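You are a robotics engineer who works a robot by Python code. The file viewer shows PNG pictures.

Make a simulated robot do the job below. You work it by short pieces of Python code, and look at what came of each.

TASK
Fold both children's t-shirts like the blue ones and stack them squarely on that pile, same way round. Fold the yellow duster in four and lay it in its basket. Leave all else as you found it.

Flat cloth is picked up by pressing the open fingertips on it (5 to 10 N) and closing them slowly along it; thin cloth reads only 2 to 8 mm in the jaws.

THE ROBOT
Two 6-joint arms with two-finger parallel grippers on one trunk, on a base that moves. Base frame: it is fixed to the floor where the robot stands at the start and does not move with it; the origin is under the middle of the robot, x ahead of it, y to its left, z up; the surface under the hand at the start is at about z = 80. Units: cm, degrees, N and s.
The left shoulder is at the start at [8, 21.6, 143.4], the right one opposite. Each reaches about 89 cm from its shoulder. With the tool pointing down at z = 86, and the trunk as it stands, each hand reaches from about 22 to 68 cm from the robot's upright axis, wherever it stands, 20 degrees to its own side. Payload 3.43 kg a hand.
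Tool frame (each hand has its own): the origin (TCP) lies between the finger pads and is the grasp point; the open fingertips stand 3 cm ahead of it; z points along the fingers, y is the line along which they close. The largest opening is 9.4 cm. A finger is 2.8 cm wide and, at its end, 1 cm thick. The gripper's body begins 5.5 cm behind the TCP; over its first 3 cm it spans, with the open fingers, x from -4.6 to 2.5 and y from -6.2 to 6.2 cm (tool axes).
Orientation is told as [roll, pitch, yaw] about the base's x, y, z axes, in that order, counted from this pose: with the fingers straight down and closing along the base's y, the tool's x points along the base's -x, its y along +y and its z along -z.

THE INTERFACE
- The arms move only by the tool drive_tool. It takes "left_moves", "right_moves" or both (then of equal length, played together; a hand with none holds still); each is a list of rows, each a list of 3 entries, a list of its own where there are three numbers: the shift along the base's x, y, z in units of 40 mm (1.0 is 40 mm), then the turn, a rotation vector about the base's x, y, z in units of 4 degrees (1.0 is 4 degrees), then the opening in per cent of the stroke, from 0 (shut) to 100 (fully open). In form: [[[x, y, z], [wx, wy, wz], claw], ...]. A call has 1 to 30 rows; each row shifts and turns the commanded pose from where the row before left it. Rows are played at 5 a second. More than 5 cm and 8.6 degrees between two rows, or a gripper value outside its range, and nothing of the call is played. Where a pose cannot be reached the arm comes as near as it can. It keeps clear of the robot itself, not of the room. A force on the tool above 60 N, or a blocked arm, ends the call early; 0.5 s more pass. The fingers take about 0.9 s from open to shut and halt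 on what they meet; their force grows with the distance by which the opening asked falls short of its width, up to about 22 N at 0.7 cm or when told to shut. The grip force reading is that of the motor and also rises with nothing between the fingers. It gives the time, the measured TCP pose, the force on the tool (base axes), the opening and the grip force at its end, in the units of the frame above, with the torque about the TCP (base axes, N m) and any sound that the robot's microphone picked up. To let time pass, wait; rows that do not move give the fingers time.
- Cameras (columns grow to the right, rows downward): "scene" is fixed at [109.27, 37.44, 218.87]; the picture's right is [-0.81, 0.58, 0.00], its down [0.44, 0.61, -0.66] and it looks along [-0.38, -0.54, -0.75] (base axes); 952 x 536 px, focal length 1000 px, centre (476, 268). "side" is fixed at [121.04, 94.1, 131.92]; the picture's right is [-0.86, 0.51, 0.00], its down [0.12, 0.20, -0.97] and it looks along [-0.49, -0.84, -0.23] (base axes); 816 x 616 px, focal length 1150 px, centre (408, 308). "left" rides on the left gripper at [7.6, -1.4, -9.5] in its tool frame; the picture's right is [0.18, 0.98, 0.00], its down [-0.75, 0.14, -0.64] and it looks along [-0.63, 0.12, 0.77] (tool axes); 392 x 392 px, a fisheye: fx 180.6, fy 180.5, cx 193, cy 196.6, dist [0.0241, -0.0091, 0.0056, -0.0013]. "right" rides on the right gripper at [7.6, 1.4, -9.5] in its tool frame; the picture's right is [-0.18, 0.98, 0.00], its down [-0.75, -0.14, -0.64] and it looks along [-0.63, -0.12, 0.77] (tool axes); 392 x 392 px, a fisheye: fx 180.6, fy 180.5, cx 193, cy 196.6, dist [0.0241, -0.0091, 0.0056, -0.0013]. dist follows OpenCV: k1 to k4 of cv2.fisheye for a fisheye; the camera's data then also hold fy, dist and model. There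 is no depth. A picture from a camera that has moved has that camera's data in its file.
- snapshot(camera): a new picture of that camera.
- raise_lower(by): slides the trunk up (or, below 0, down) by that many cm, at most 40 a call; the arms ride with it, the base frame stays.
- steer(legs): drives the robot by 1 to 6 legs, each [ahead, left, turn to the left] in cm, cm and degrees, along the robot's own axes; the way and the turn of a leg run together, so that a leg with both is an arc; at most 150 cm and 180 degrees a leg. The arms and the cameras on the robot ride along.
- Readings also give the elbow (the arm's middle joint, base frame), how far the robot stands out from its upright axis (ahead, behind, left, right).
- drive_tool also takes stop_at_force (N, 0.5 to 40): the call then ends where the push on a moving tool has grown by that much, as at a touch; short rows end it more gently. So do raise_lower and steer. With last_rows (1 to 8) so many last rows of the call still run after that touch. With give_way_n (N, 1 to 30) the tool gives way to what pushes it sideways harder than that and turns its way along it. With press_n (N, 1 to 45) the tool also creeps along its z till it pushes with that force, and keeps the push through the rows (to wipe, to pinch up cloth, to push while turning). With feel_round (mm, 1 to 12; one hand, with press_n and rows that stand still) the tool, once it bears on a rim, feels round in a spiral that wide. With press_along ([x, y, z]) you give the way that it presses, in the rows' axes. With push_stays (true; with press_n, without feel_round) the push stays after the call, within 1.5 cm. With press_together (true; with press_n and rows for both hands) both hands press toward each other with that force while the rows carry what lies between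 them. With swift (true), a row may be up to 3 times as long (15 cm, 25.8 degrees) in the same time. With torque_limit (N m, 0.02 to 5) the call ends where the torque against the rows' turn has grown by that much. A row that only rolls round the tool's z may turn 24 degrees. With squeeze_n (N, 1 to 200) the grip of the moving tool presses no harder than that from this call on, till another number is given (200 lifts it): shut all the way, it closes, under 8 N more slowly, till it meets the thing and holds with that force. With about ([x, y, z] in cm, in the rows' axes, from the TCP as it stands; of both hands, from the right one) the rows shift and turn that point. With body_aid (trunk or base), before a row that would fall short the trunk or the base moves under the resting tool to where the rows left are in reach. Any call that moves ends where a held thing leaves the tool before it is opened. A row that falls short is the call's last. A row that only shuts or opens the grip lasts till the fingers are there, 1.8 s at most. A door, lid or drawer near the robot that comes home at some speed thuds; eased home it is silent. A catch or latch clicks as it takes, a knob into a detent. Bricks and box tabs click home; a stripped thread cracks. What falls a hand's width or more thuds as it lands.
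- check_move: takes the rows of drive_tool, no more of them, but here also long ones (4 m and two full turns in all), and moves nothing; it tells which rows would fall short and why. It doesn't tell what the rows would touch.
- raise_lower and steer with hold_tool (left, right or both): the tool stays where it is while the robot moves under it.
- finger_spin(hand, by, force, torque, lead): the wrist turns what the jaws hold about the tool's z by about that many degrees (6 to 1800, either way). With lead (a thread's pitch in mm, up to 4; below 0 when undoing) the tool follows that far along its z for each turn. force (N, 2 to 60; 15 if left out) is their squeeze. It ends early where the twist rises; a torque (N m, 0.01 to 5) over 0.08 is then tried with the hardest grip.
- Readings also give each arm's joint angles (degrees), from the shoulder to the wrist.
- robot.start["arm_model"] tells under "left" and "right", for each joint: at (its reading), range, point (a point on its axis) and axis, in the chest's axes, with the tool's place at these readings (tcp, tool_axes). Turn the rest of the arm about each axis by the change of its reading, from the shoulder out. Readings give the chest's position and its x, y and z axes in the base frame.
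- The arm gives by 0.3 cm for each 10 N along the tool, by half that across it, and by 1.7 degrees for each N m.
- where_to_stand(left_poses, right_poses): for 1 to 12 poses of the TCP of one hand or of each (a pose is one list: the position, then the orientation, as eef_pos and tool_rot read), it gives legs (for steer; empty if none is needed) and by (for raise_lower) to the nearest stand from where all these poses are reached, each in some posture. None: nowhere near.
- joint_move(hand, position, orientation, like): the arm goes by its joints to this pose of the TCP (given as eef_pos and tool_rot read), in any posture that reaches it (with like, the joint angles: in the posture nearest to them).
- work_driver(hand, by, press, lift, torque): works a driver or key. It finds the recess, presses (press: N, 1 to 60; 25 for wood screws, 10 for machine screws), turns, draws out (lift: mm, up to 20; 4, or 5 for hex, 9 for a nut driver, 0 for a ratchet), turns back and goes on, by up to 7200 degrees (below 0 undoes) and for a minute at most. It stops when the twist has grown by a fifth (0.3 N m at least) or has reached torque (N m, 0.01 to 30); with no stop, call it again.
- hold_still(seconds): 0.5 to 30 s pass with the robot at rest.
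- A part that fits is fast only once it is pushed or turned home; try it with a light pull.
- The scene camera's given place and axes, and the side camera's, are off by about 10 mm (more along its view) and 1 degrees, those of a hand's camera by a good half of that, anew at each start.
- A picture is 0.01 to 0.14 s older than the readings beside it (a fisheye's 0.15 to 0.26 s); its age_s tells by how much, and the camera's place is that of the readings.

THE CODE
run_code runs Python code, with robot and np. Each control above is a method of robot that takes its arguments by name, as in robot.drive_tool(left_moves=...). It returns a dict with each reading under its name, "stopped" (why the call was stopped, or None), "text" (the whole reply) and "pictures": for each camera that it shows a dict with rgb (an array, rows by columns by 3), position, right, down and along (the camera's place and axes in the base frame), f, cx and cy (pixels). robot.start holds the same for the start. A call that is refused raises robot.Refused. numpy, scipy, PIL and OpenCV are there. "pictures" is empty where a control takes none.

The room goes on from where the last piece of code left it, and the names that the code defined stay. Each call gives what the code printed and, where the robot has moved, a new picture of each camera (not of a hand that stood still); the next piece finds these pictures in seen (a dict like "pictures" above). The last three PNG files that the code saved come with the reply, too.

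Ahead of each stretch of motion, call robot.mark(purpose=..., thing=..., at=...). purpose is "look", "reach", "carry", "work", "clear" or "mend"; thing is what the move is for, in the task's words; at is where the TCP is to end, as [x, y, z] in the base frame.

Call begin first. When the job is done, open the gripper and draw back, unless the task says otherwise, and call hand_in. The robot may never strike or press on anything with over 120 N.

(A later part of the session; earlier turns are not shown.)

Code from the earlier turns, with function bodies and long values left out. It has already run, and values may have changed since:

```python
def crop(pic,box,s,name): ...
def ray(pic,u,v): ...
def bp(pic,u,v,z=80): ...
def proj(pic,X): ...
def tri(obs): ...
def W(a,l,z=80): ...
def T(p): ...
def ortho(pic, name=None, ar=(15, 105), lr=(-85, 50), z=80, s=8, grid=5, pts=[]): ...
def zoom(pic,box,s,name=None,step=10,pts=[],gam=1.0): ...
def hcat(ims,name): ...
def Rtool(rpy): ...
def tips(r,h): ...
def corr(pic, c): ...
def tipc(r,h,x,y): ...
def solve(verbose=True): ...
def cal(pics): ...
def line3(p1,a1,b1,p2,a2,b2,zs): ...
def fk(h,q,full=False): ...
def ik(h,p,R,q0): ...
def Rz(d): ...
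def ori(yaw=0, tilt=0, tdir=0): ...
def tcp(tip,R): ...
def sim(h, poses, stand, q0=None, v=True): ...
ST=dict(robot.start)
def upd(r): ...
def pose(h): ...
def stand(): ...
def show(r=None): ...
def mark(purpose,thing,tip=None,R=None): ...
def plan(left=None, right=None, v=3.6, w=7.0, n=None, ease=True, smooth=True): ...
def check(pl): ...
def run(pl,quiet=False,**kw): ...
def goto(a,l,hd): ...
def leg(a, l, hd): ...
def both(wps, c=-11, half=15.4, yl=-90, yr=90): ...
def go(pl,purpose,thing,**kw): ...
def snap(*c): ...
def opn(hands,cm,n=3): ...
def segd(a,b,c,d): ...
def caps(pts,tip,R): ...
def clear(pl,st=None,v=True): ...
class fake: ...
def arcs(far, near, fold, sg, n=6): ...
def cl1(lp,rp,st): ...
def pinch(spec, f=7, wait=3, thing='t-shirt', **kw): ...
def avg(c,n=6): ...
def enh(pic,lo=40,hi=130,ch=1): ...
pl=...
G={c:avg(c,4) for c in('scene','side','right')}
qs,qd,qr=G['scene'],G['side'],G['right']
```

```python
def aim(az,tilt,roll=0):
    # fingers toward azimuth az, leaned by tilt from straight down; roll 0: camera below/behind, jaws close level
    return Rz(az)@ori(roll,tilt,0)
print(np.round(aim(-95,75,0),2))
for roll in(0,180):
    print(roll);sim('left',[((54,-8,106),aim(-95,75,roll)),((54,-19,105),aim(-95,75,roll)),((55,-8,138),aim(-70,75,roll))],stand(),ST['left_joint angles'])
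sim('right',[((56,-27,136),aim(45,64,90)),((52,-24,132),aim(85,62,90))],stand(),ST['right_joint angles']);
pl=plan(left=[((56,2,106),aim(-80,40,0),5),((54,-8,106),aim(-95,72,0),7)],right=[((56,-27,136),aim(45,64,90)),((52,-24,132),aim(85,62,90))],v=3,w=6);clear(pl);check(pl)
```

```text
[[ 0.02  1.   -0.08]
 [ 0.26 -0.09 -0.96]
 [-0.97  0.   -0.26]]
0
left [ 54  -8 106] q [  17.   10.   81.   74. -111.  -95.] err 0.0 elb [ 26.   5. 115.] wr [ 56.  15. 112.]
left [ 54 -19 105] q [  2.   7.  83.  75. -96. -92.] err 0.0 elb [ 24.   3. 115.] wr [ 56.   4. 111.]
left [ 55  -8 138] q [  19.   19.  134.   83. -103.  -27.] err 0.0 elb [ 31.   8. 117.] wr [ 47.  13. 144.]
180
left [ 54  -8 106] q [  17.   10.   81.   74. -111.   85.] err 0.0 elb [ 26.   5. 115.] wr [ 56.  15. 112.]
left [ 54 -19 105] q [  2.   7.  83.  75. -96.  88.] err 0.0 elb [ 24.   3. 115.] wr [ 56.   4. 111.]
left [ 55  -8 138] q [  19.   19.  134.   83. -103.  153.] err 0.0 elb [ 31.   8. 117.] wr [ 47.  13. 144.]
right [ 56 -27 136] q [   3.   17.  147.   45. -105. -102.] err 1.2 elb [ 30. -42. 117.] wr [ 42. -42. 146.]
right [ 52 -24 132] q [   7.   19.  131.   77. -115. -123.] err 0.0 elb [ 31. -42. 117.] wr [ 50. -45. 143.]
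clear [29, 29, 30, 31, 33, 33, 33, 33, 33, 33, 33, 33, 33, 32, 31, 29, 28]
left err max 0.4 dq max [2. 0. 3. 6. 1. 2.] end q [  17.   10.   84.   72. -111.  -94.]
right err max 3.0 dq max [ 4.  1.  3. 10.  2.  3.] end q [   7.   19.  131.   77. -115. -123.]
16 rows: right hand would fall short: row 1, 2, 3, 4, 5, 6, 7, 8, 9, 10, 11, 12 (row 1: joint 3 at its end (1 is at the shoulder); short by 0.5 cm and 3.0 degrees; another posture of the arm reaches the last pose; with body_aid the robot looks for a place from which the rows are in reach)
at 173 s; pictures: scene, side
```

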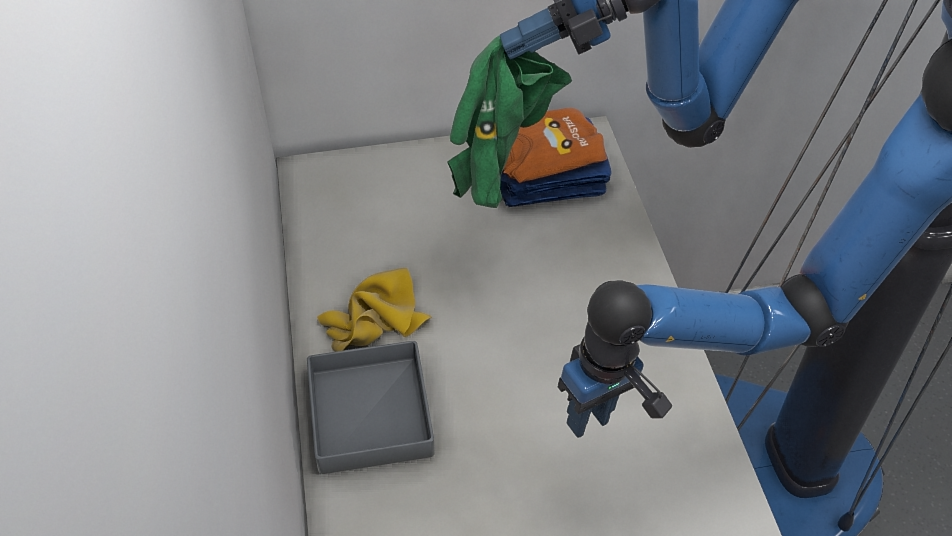

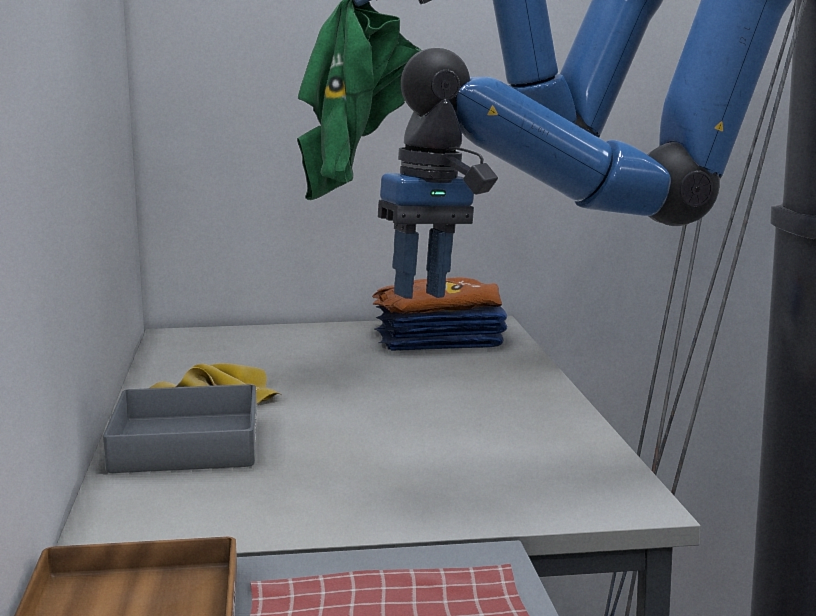

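```python
pl=plan(left=[((56,2,103),aim(-80,38,0),5),((54.3,-7,101.5),aim(-97,70,0),7)],right=[((60.5,-27,132),aim(40,64,90)),((52,-23,128),aim(80,62,90))],v=2.4,w=4.5);clear(pl)
go(pl,'reach','green t-shirt');upd(robot.hold_still(seconds=1.5))
G=snap('scene','side','left')
zoom(G['scene'],(480,90,680,350),4,'a.png',step=20,gam=.65);zoom(G['side'],(330,40,530,320),4,'b.png',step=20,gam=.65)
```

```text
clear [29, 29, 30, 31, 32, 33, 33, 33, 33, 33, 33, 33, 33, 33, 33, 33, 32, 31, 30, 29, 29]
left err max 0.0 dq max [1. 1. 4. 5. 1. 2.] end q [  17.   12.   73.   67. -111. -103.]
right err max 0.4 dq max [3. 1. 2. 7. 2. 3.] end q [   5.   11.  133.   69. -109. -128.]
NOT RUN right hand would fall short: row 2, 3, 5 (row 2: joint 3 at its end (1 is at the shoulder); short by 0.4 cm and 2.0 degrees; another posture of the arm reaches the last pose; with body_aid the robot looks for a place from which the rows are in reach)
Traceback (most recent call last):
  File "code64", line 3, in <module>
    go(pl,'reach','green t-shirt');upd(robot.hold_still(seconds=1.5))
    ~~^^^^^^^^^^^^^^^^^^^^^^^^^^^^
  File "code14", line 6, in go
    if not t['text'].startswith('every row is in reach'): print('NOT RUN',t['text']);raise SystemError('unreachable')
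                                                                                     ^^^^^^^^^^^^^^^^^^^^^^^^^^^^^^^^
SystemError: unreachable
at 173 s; pictures: scene, side
```

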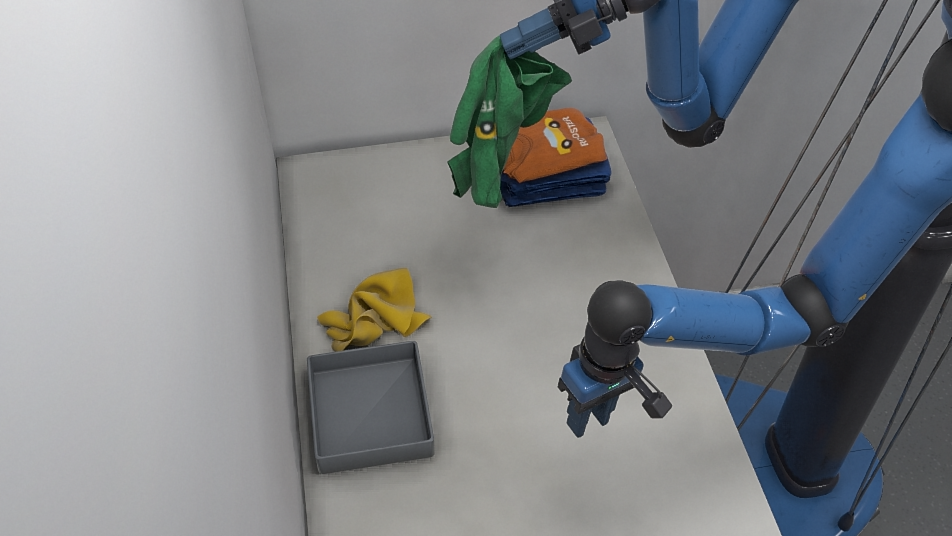

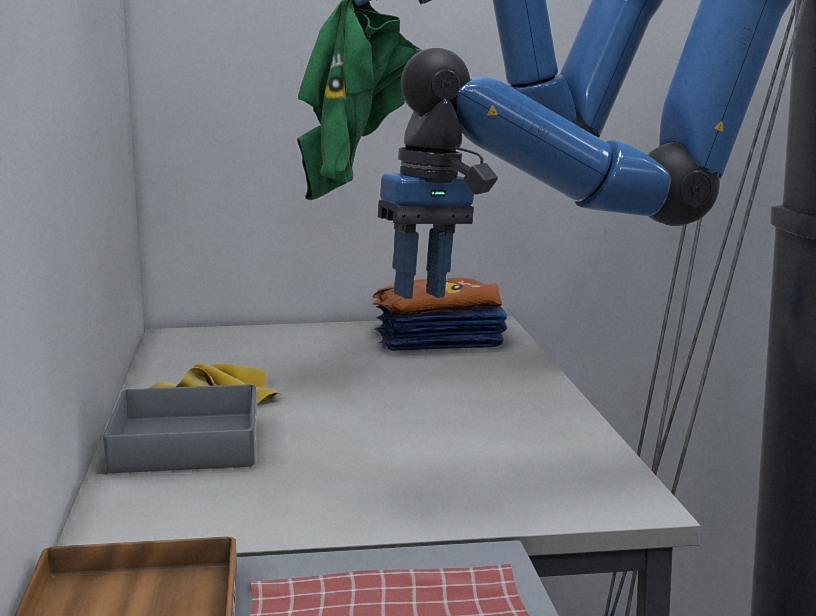

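```python
pl=plan(left=[((57.5,7,104),aim(-70,12,0),4),((56,2,103),aim(-80,38,0),5),((54.3,-7,101.5),aim(-97,70,0),7)],right=[((62.8,-29,135.5),aim(12,65,90)),((61,-27,131.5),aim(40,64,90)),((52,-23,128),aim(80,62,90))],v=2.4,w=4.5);clear(pl)
go(pl,'reach','green t-shirt');upd(robot.hold_still(seconds=1.5))
G=snap('scene','side','left')
zoom(G['scene'],(480,90,680,350),4,'a.png',step=20,gam=.65);zoom(G['side'],(330,40,530,320),4,'b.png',step=20,gam=.65)
```

```text
clear [29, 29, 30, 31, 32, 33, 33, 33, 33, 33, 33, 33, 33, 33, 33, 32, 32, 31, 30, 29, 29]
left err max 0.2 dq max [1. 1. 4. 4. 1. 2.] end q [  17.   12.   73.   67. -111. -103.]
right err max 0.0 dq max [3. 1. 1. 7. 2. 3.] end q [   5.   11.  133.   69. -109. -128.]
left tip [ 54.3  -7.1 101.5] z [-0.11 -0.93 -0.34] x [ 0.04  0.34 -0.94] open 7.07 gf 0.0 F [0.7, 2.1, 0.0] q [  17.   12.   73.   67. -111. -103.]
right tip [ 51.9 -23.1 128. ] z [ 0.15  0.87 -0.47] x [ 0.98 -0.17 -0.01] open 0.4 gf 2.4 F [-2.3, -0.3, 3.9] q [   5.   12.  133.   69. -110. -128.]
stand [ 8.000e+00 -1.910e+01 -1.000e-01  1.503e+02] t 177.5
at 179 s; pictures: scene, right, left, side, a.png, b.png
```

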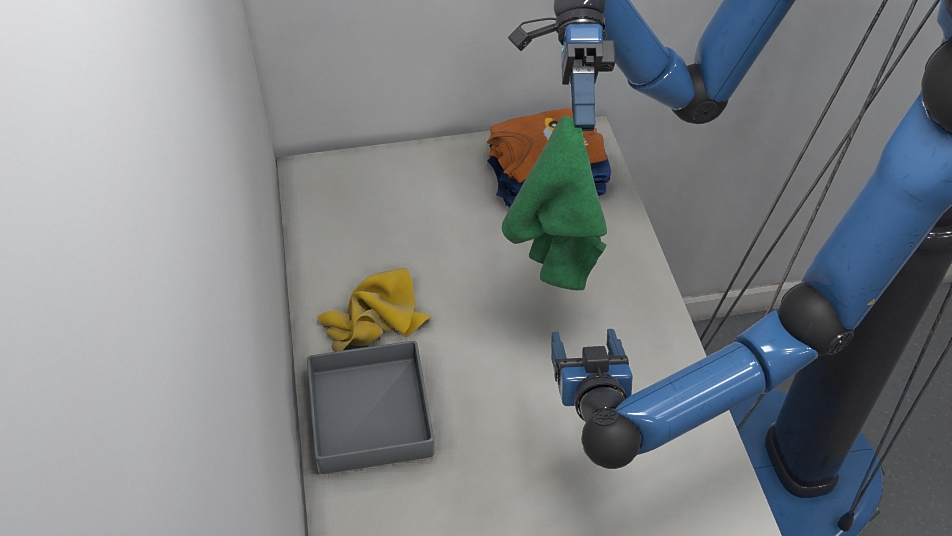

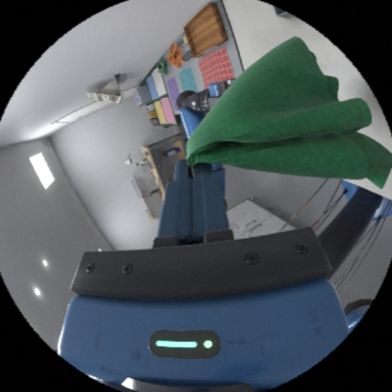

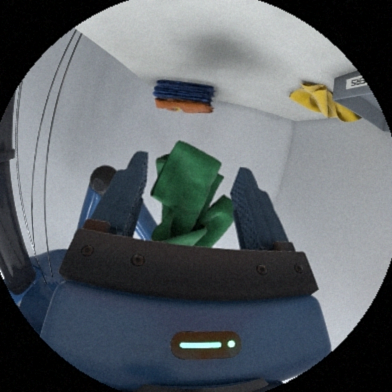

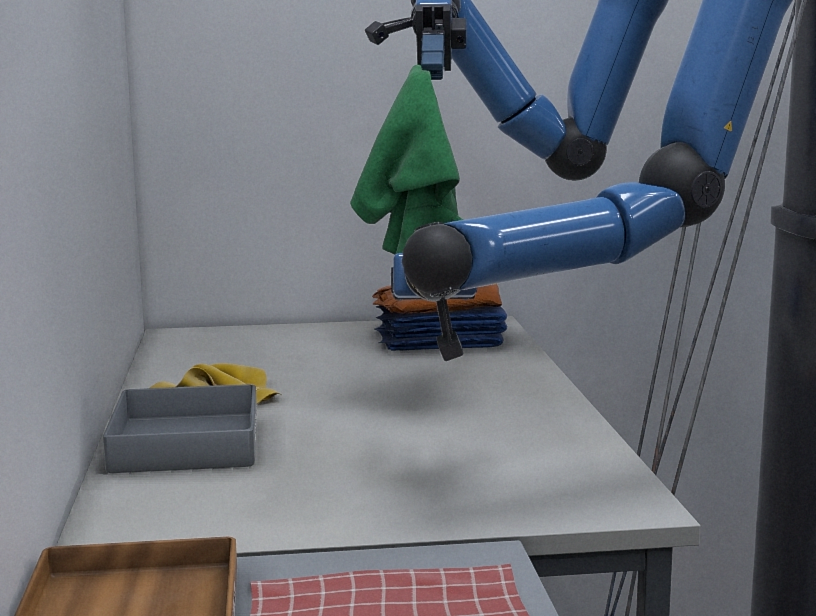

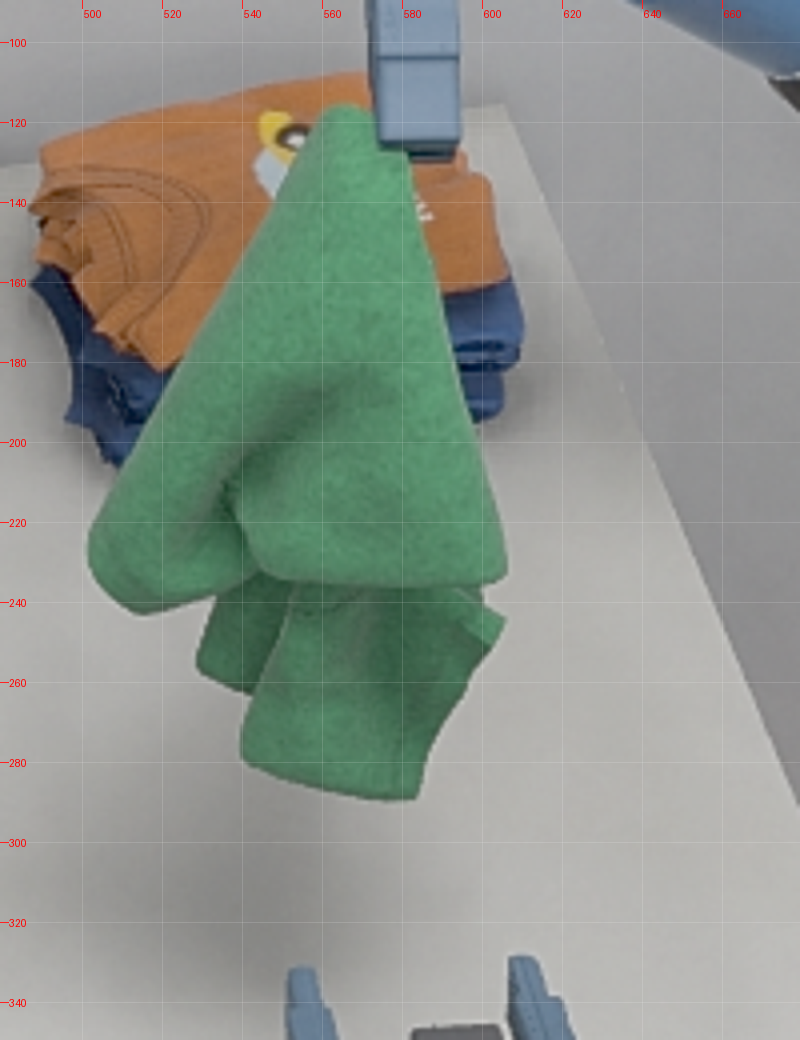

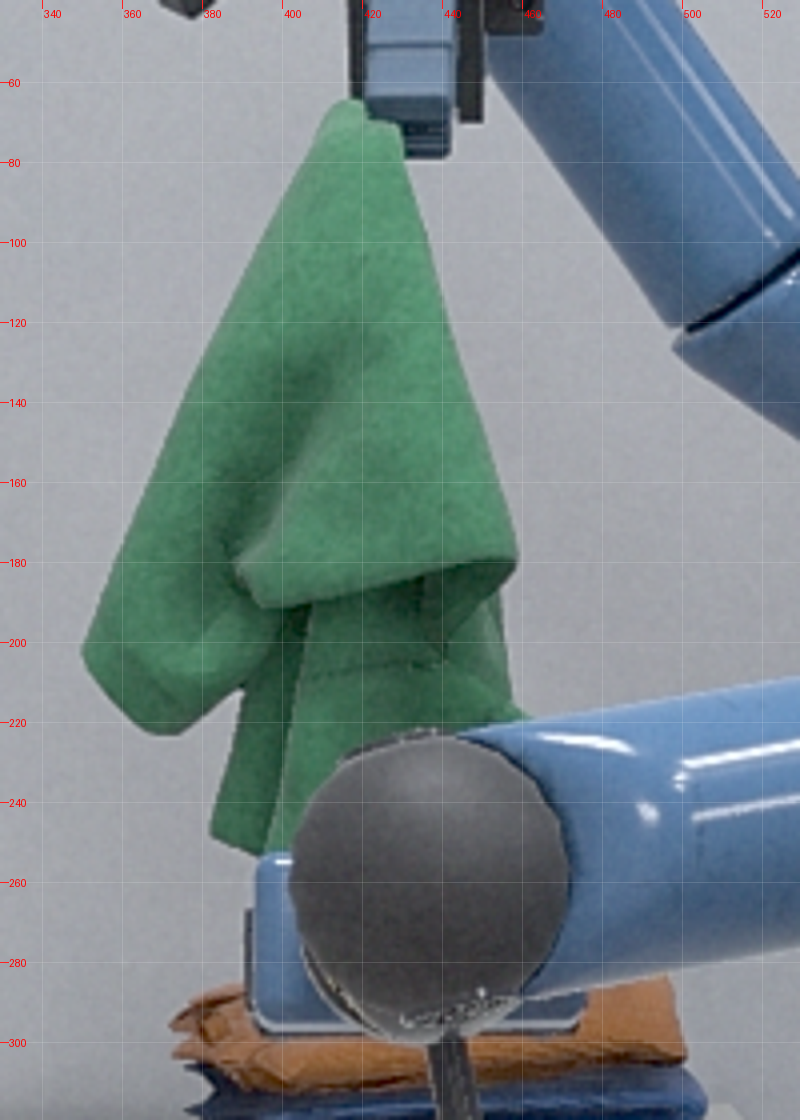

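```python
qs,qd,ql=G['scene'],G['side'],G['left']
zoom(ql,(110,70,270,255),6,'a.png',step=20,gam=.65)
for n,ob in dict(corner=[(qs,583.5,289),(ql,179,141)],sh=[(qs,540,280),(ql,221,163)],low=[(qs,605.5,244),(ql,151.5,192)],flap=[(qs,606,233),(qd,458,180)],flap2=[(qs,514,243),(qd,370,223)],oth=[(qs,529,256),(qd,382,248)]).items():
    X,e=tri(ob);print(n,T(X).round(1),e)
```

```text
corner [ 51.3 -17.3  99.7] [array([-0.7,  0.1]), array([-0.9,  0. ])]
sh [ 57.8 -18.7 101.7] [array([ 0.7, -0.3]), array([ 0.7, -0.1])]
low [ 48.2 -18.6 108. ] [array([-0.4, -0. ]), array([-0.4,  0. ])]
flap [ 49.6 -15.4 114. ] [array([-0.5,  0.1]), array([ 0.6, -0. ])]
flap2 [ 61.1 -21.8 107.5] [array([ 2.3, -0.5]), array([-2.5,  0.5])]
oth [ 59.1 -21.8 104.1] [array([-0.4,  0.1]), array([ 0.6, -0. ])]
at 179 s; pictures: a.png
```

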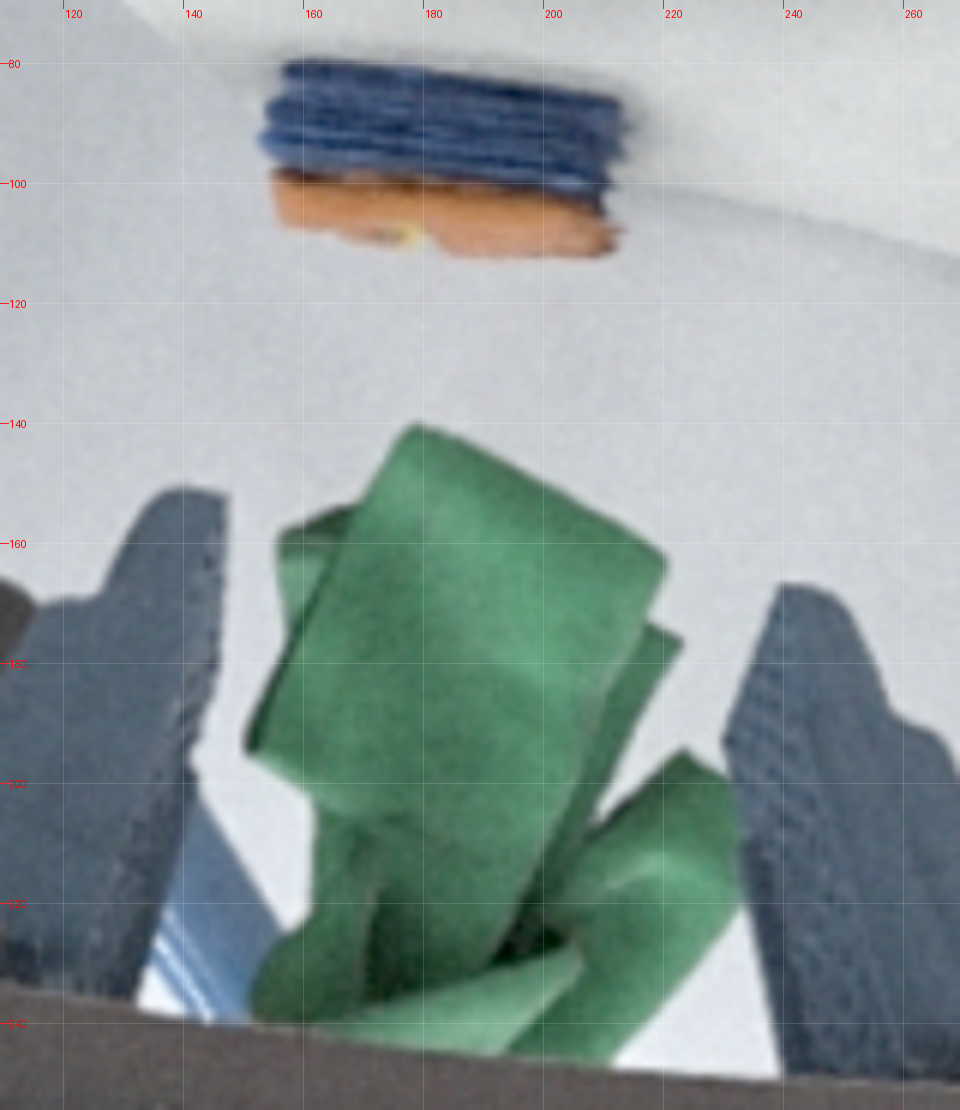

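```python
Rg=aim(-28,84,0)
pl=plan(left=[((47.5,-10.5,101.8),aim(-55,80,0),6),((46.8,-14.8,102),Rg,5.5),((53.8,-18.3,101.7),Rg,5.5)],v=2.2,w=7);clear(pl)
go(pl,'reach','green t-shirt')
```

```text
clear [29, 29, 28, 28, 28, 28, 27, 27, 27, 26, 26, 24, 23, 23, 23, 22, 22]
left err max 1.4 dq max [17.  6.  6. 44. 18. 38.] end q [ -27.  -22.   99.  164.   -8. -164.]
right err max 0.0 dq max [0. 0. 0. 0. 0. 0.] end q [   5.   12.  133.   69. -110. -128.]
NOT RUN left hand would fall short: row 12 (row 12: joint 4 at its end (1 is at the shoulder); short by 0.8 cm and 2.0 degrees; another posture of the arm reaches the last pose; with body_aid the robot looks for a place from which the rows are in reach)
Traceback (most recent call last):
  File "code67", line 4, in <module>
    go(pl,'reach','green t-shirt')
    ~~^^^^^^^^^^^^^^^^^^^^^^^^^^^^
  File "code14", line 6, in go
    if not t['text'].startswith('every row is in reach'): print('NOT RUN',t['text']);raise SystemError('unreachable')
                                                                                     ^^^^^^^^^^^^^^^^^^^^^^^^^^^^^^^^
SystemError: unreachable
at 179 s; pictures: scene, side
```

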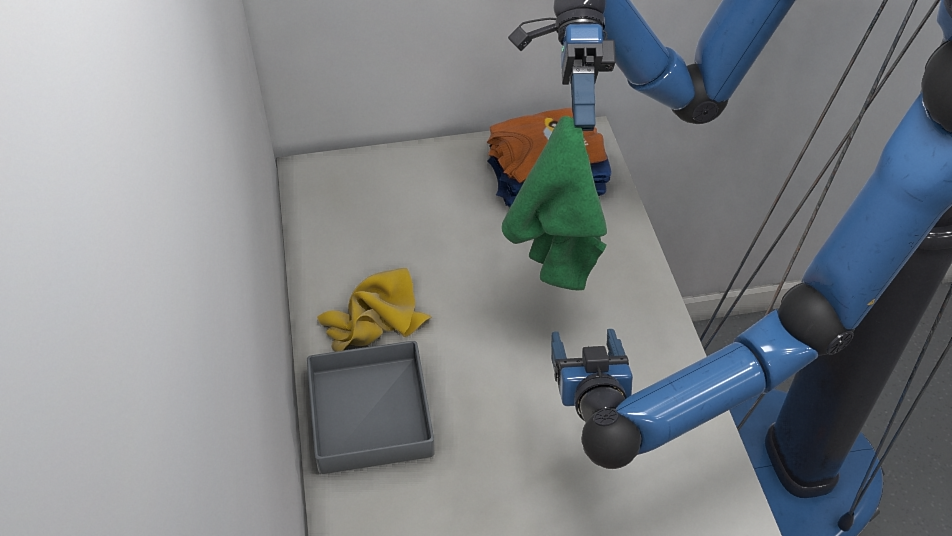

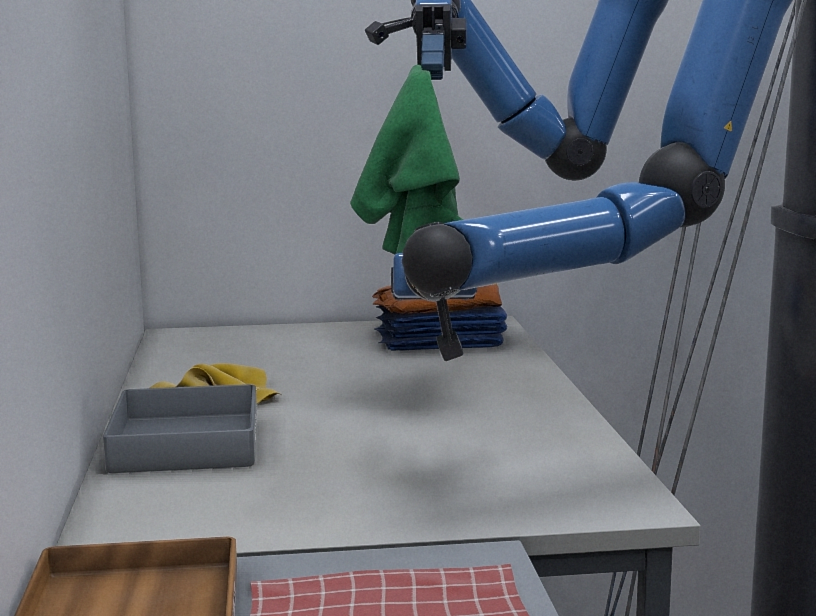

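```python
Rg=aim(-30,58,0)
pl=plan(left=[((48.5,-10.5,103),aim(-55,60,0),6),((47.5,-14.8,104),Rg,5.5),((53.6,-18.3,101),Rg,5.5)],v=2.2,w=7);clear(pl)
go(pl,'reach','green t-shirt')
```

```text
clear [29, 29, 28, 28, 27, 26, 25, 24, 23, 21, 20, 19, 19, 18, 18, 18]
left err max 0.0 dq max [12.  6.  8. 20. 12. 24.] end q [-28. -20. 114.   3. -36.  -3.]
right err max 0.0 dq max [0. 0. 0. 0. 0. 0.] end q [   5.   12.  133.   69. -110. -128.]
left tip [ 53.6 -18.3 101. ] z [ 0.73 -0.42 -0.53] x [-0.46  0.27 -0.85] open 5.46 gf 0.0 F [0.5, 1.4, 0.0] q [-28. -20. 114.   3. -36.  -4.]
right tip [ 52. -23. 128.] z [ 0.15  0.87 -0.47] x [ 0.98 -0.17 -0.01] open 0.4 gf 2.7 F [-2.7, 0.2, 3.5] q [   5.   12.  133.   69. -110. -128.]
stand [ 8.100e+00 -1.910e+01 -1.000e-01  1.503e+02] t 182.5
at 183 s; pictures: scene, left, side
```

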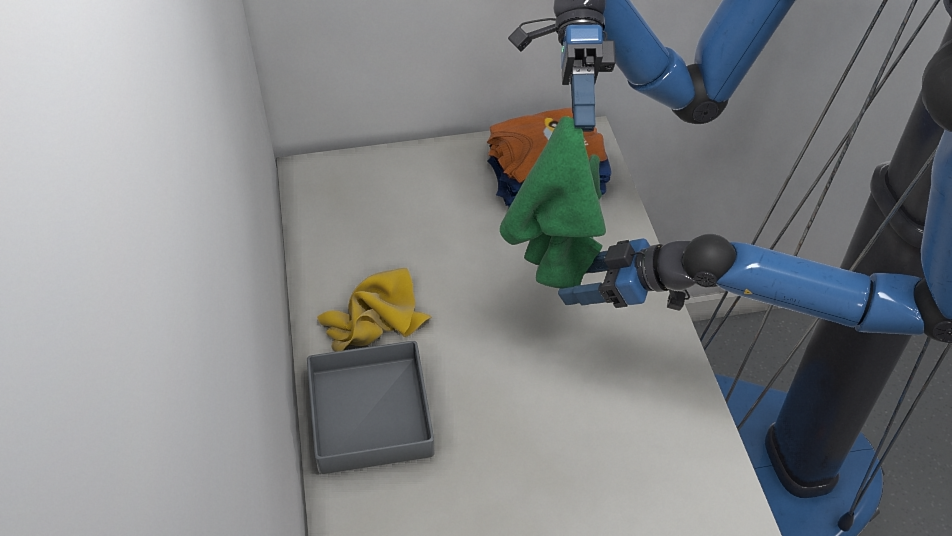

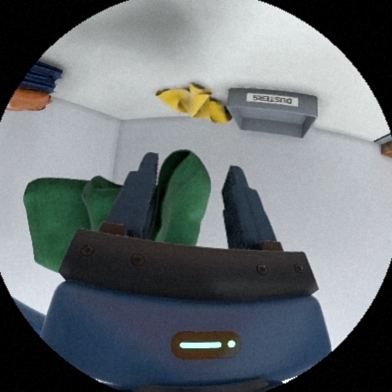

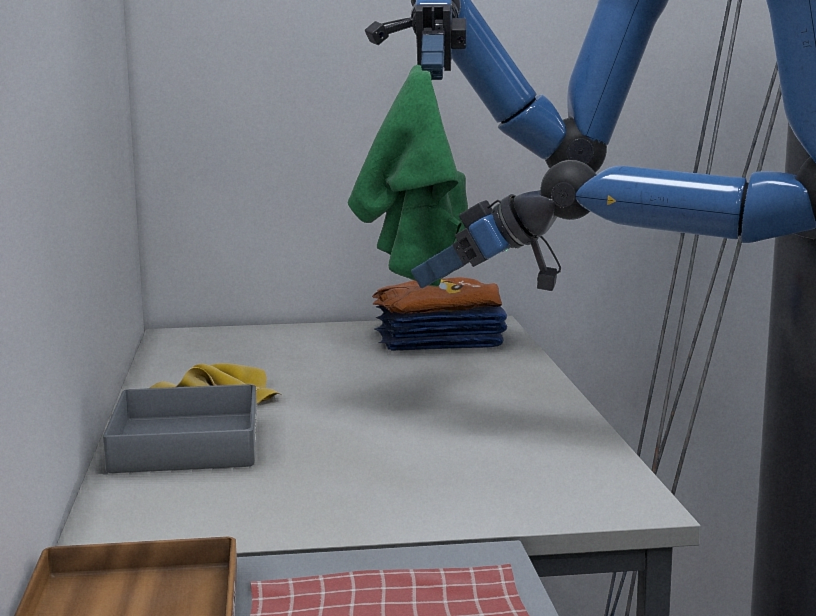

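```python
p,R=pose('left')
go(plan(left=[(p+R[:,2]*.7,None,3),(p+R[:,2]*.9,None,0),(p+R[:,2]*.9,None,0)],n=6,ease=False),'reach','green t-shirt')
assert ST['left_opening']>.08
pl=plan(left=[((55,-11,110),aim(-40,60,0)),((56,-10,122),aim(-50,62,0))],right=[((52,-28,126),aim(76,62,90)),((52,-31,121),aim(70,60,90))],v=2.6);clear(pl)
go(pl,'work','green t-shirt')
```

```text
left tip [ 54.2 -18.6 100.5] z [ 0.73 -0.42 -0.53] x [-0.46  0.26 -0.85] open 0.74 gf 4.5 F [1.5, 0.6, -0.1] q [-28. -19. 112.   3. -36.  -3.]
right tip [ 52. -23. 128.] z [ 0.15  0.87 -0.47] x [ 0.98 -0.17 -0.01] open 0.4 gf 3.2 F [-2.7, 0.2, 3.4] q [   5.   12.  133.   69. -110. -128.]
stand [ 8.000e+00 -1.910e+01 -1.000e-01  1.503e+02] t 190.9
clear [18, 18, 18, 18, 18, 19, 19, 19, 19, 19, 19, 20]
left err max 0.0 dq max [ 7.  3.  3. 10.  7. 11.] end q [  7.  -4. 137.  48. -89. -38.]
right err max 0.0 dq max [2. 2. 0. 1. 1. 2.] end q [  18.    1.  131.   66. -108. -141.]
left tip [ 56. -10. 122.] z [ 0.56 -0.68 -0.47] x [-0.3   0.36 -0.88] open 0.74 gf 4.4 F [0.3, 0.4, -0.9] q [  8.  -4. 137.  48. -89. -38.]
right tip [ 51.9 -31.  121. ] z [ 0.29  0.81 -0.5 ] x [ 0.94 -0.34  0.  ] open 0.4 gf 3.4 F [-2.4, -0.4, 5.1] q [  18.    1.  131.   66. -108. -141.]
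stand [ 8.000e+00 -1.910e+01 -1.000e-01  1.503e+02] t 193.7
at 194 s; pictures: scene, right, left, side
```

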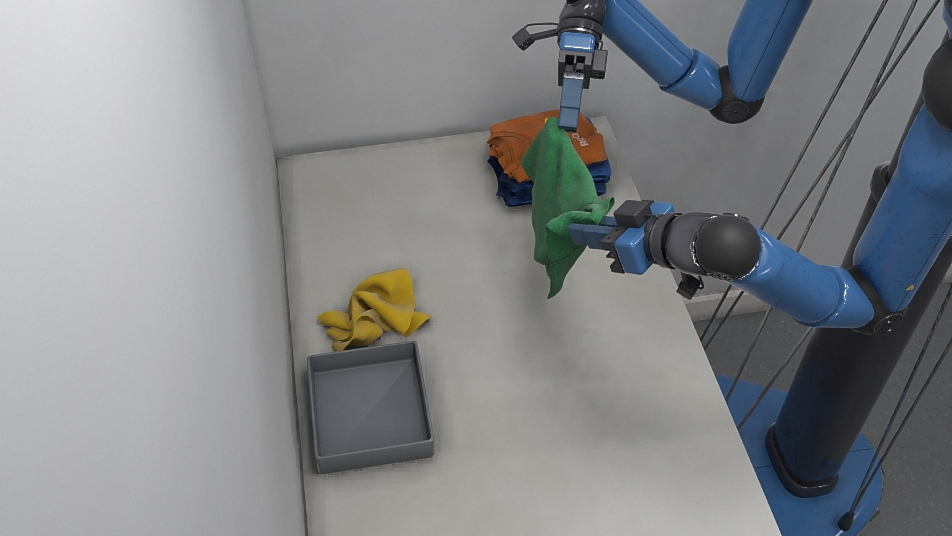

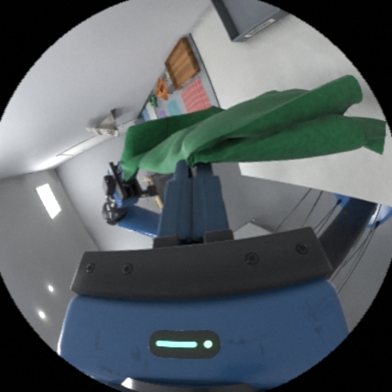

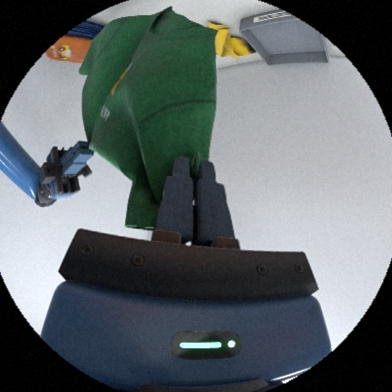

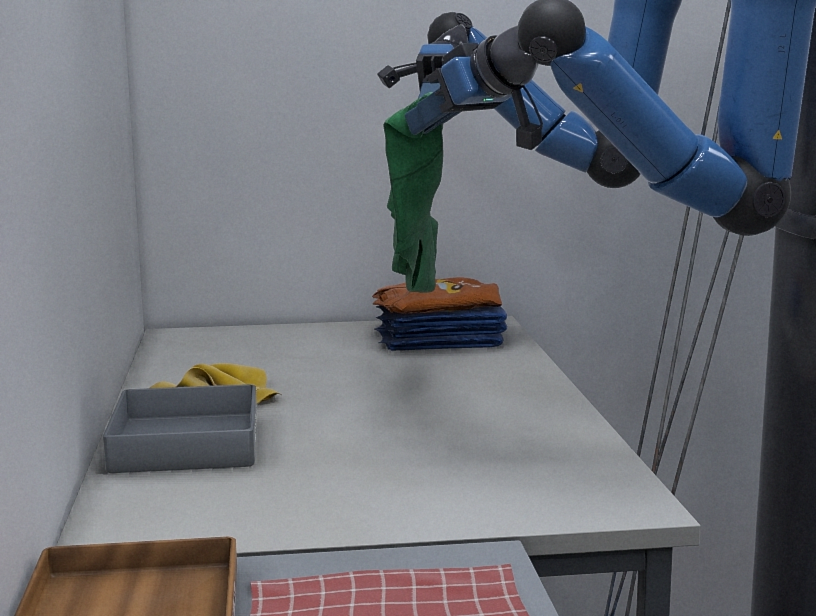

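```python
mark('clear','green t-shirt',(50,-37,118))
opn(['right'],6.5,4)
pl=plan(left=[((57.5,-12,130),aim(-50,66,0)),((58,-14,136),aim(-50,70,0))],right=[((50.5,-35,120),aim(68,60,90),6.5),((50,-37,118),aim(66,60,90),6.5)],v=2.2);clear(pl)
go(pl,'work','green t-shirt');upd(robot.hold_still(seconds=1.5))
G=snap('scene','side','left','right')
zoom(G['scene'],(440,90,680,390),3.6,'a.png',step=20,gam=.65);zoom(G['side'],(290,0,530,440),2.6,'b.png',step=20,gam=.65)
```

```text
clear [20, 20, 21, 22, 23, 24, 25, 26, 27, 28]
left err max 0.0 dq max [1. 2. 1. 0. 1. 3.] end q [  1.  14. 144.  47. -95. -17.]
right err max 0.0 dq max [2. 1. 1. 1. 1. 1.] end q [  30.   -3.  129.   68. -112. -150.]
left tip [ 58. -14. 136.] z [ 0.61 -0.72 -0.34] x [-0.22  0.26 -0.94] open 0.74 gf 4.9 F [0.1, 2.1, -2.3] q [  1.  14. 144.  47. -95. -17.]
right tip [ 50. -37. 118.] z [ 0.36  0.79 -0.5 ] x [ 0.91 -0.41  0.  ] open 6.51 gf 0.1 F [-2.1, 1.1, 4.8] q [  30.   -3.  129.   68. -111. -150.]
stand [ 8.000e+00 -1.910e+01 -1.000e-01  1.503e+02] t 198.0
at 200 s; pictures: scene, right, left, side, a.png, b.png
```

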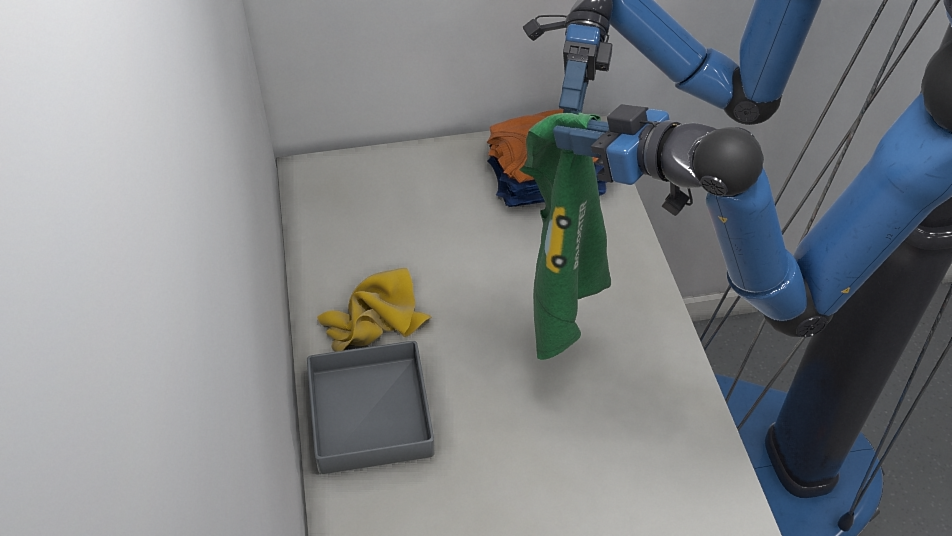

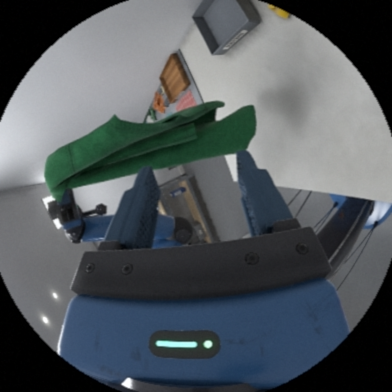

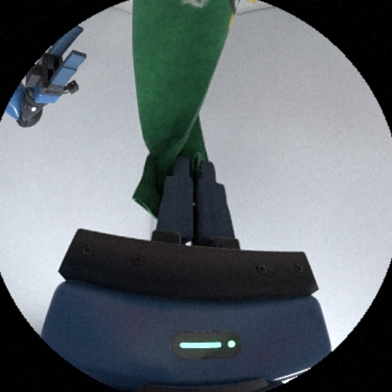

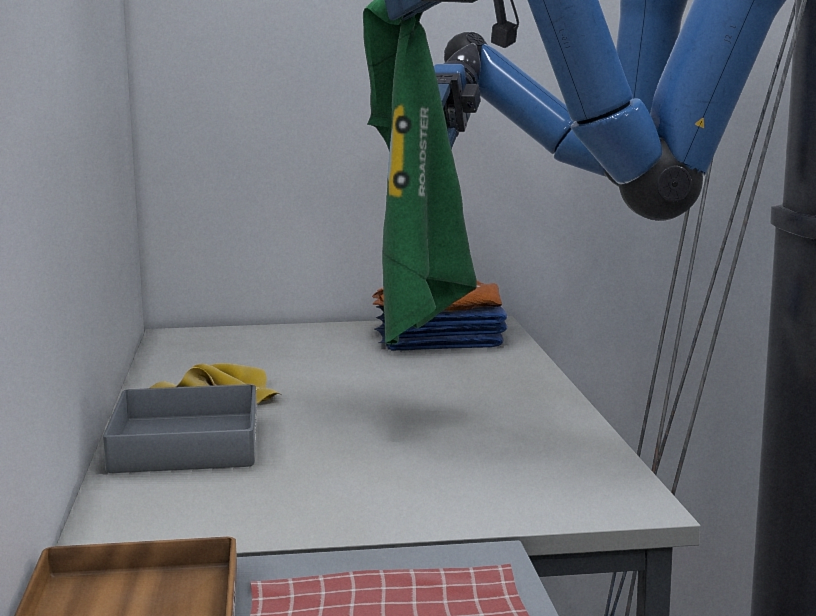

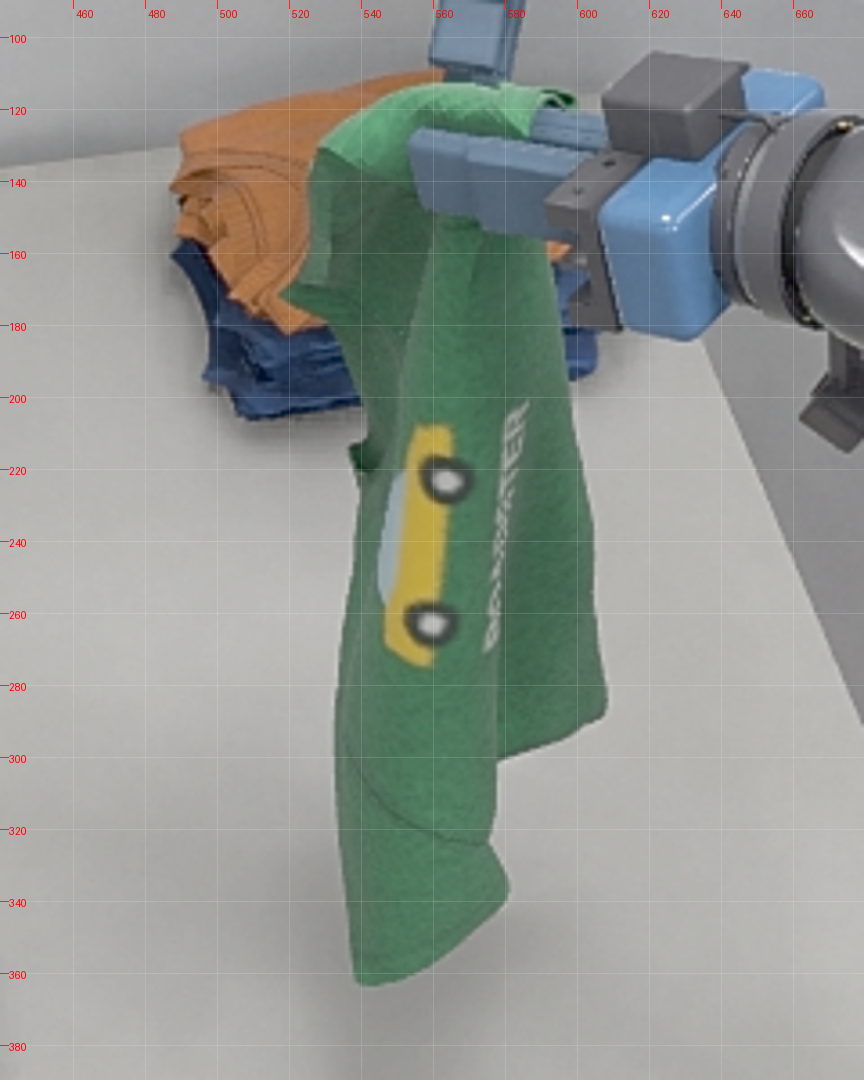

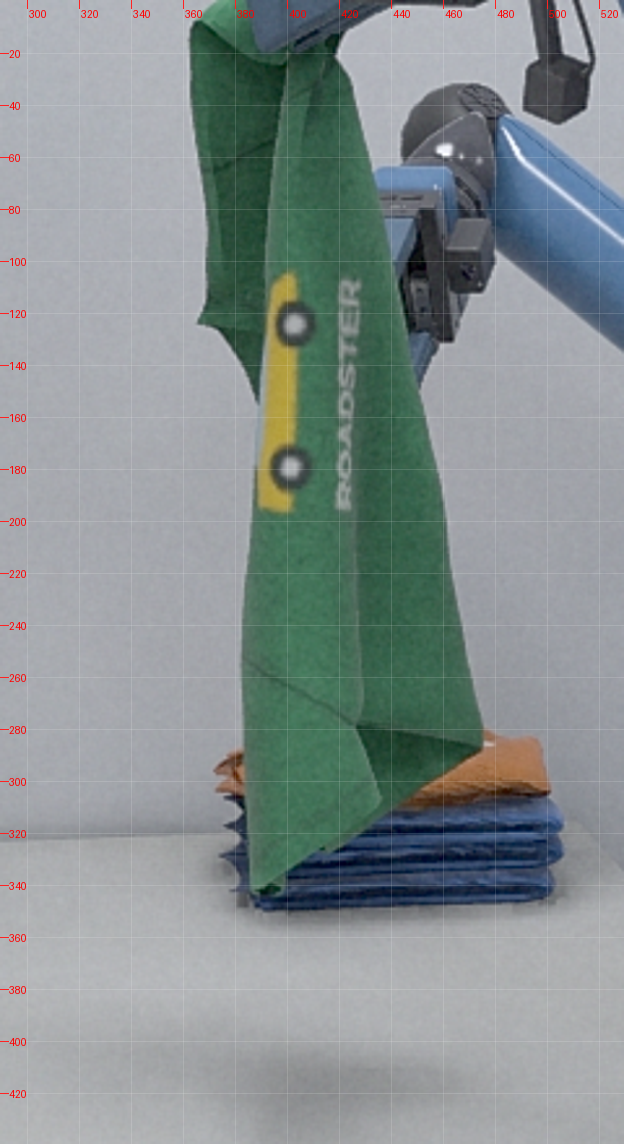

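```python
G={c:avg(c,4) for c in('scene','side','right','left')}
zoom(G['right'],(30,80,280,215),5.5,'a.png',step=20,gam=.6)
zoom(G['scene'],(510,140,620,370),5,'b.png',step=20,gam=.55)
```

```text
at 201 s; pictures: a.png, b.png
```

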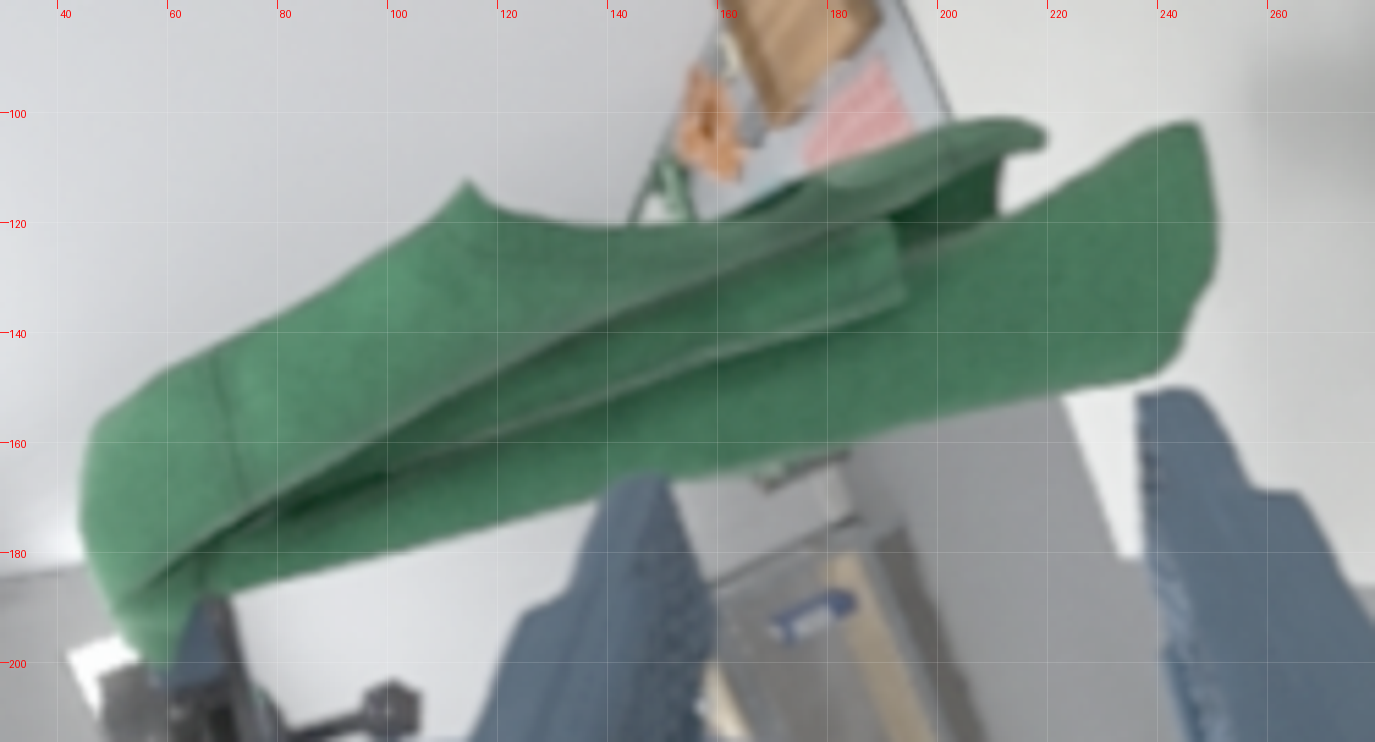

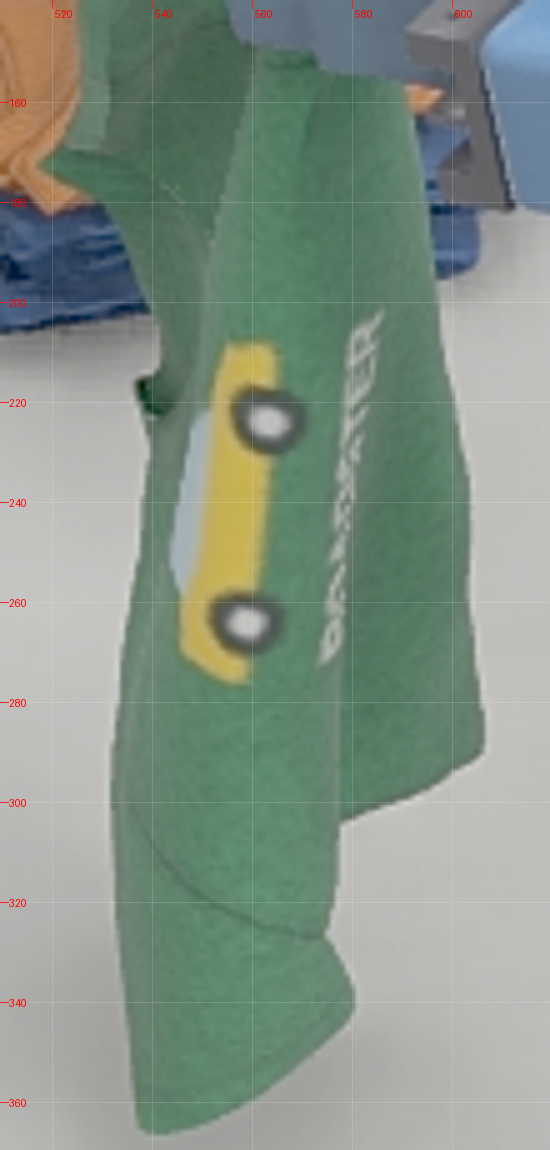

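```python
qs,qd,qr=G['scene'],G['side'],G['right'];GA=G
for n,ob in dict(col=[(qs,517,172),(qd,366,123),(qr,114.5,112.5)],low=[(qs,539,366),(qd,388,343)],fold=[(qs,606,289),(qd,476,287)],shseam=[(qd,370,64),(qr,68,143)]).items():
    X,e=tri(ob);print(n,T(X).round(1),e)
print('cam',T(qr['position']).round(1))
for uv in[(194,133),(192,121),(247,102),(243,146),(220,105),(68,183)]:
    d=ray(qr,*uv);print(uv,[T(qr['position']+d*t).round(1).tolist() for t in(32,36,40,44,48)])
```

```text
col [ 61.  -23.1 120.9] [array([ 0.8, -0.1]), array([-0. ,  0.8]), array([-0.8, -0.4])]
low [60.  -8.1 94.2] [array([ 0.9, -0.2]), array([-1. ,  0.2])]
fold [ 47.2 -17.1  99.1] [array([ 2.3, -0.4]), array([-2.5,  0.6])]
shseam [ 60.3 -21.6 129. ] [array([ 1.4, -1.3]), array([ 0.6, -1.6])]
cam [ 52.2 -50.1 123. ]
(194, 133) [[53.4, -21.1, 109.5], [53.6, -17.5, 107.9], [53.8, -13.9, 106.2], [53.9, -10.2, 104.5], [54.1, -6.6, 102.8]]
(192, 121) [[55.5, -21.5, 109.2], [55.9, -17.9, 107.5], [56.4, -14.3, 105.7], [56.8, -10.7, 104.0], [57.2, -7.1, 102.3]]
(247, 102) [[55.3, -27.1, 101.0], [55.7, -24.2, 98.3], [56.1, -21.3, 95.5], [56.5, -18.4, 92.8], [56.9, -15.5, 90.0]]
(243, 146) [[48.4, -25.0, 103.5], [47.9, -21.9, 101.1], [47.5, -18.7, 98.7], [47.0, -15.6, 96.2], [46.5, -12.5, 93.8]]
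(220, 105) [[56.4, -24.3, 104.5], [56.9, -21.1, 102.2], [57.4, -17.9, 99.9], [58.0, -14.7, 97.6], [58.5, -11.4, 95.3]]
(68, 183) [[54.7, -19.6, 132.3], [55.0, -15.8, 133.5], [55.3, -12.0, 134.6], [55.7, -8.2, 135.8], [56.0, -4.4, 137.0]]
at 201 s; pictures: none, as the robot has not moved
```

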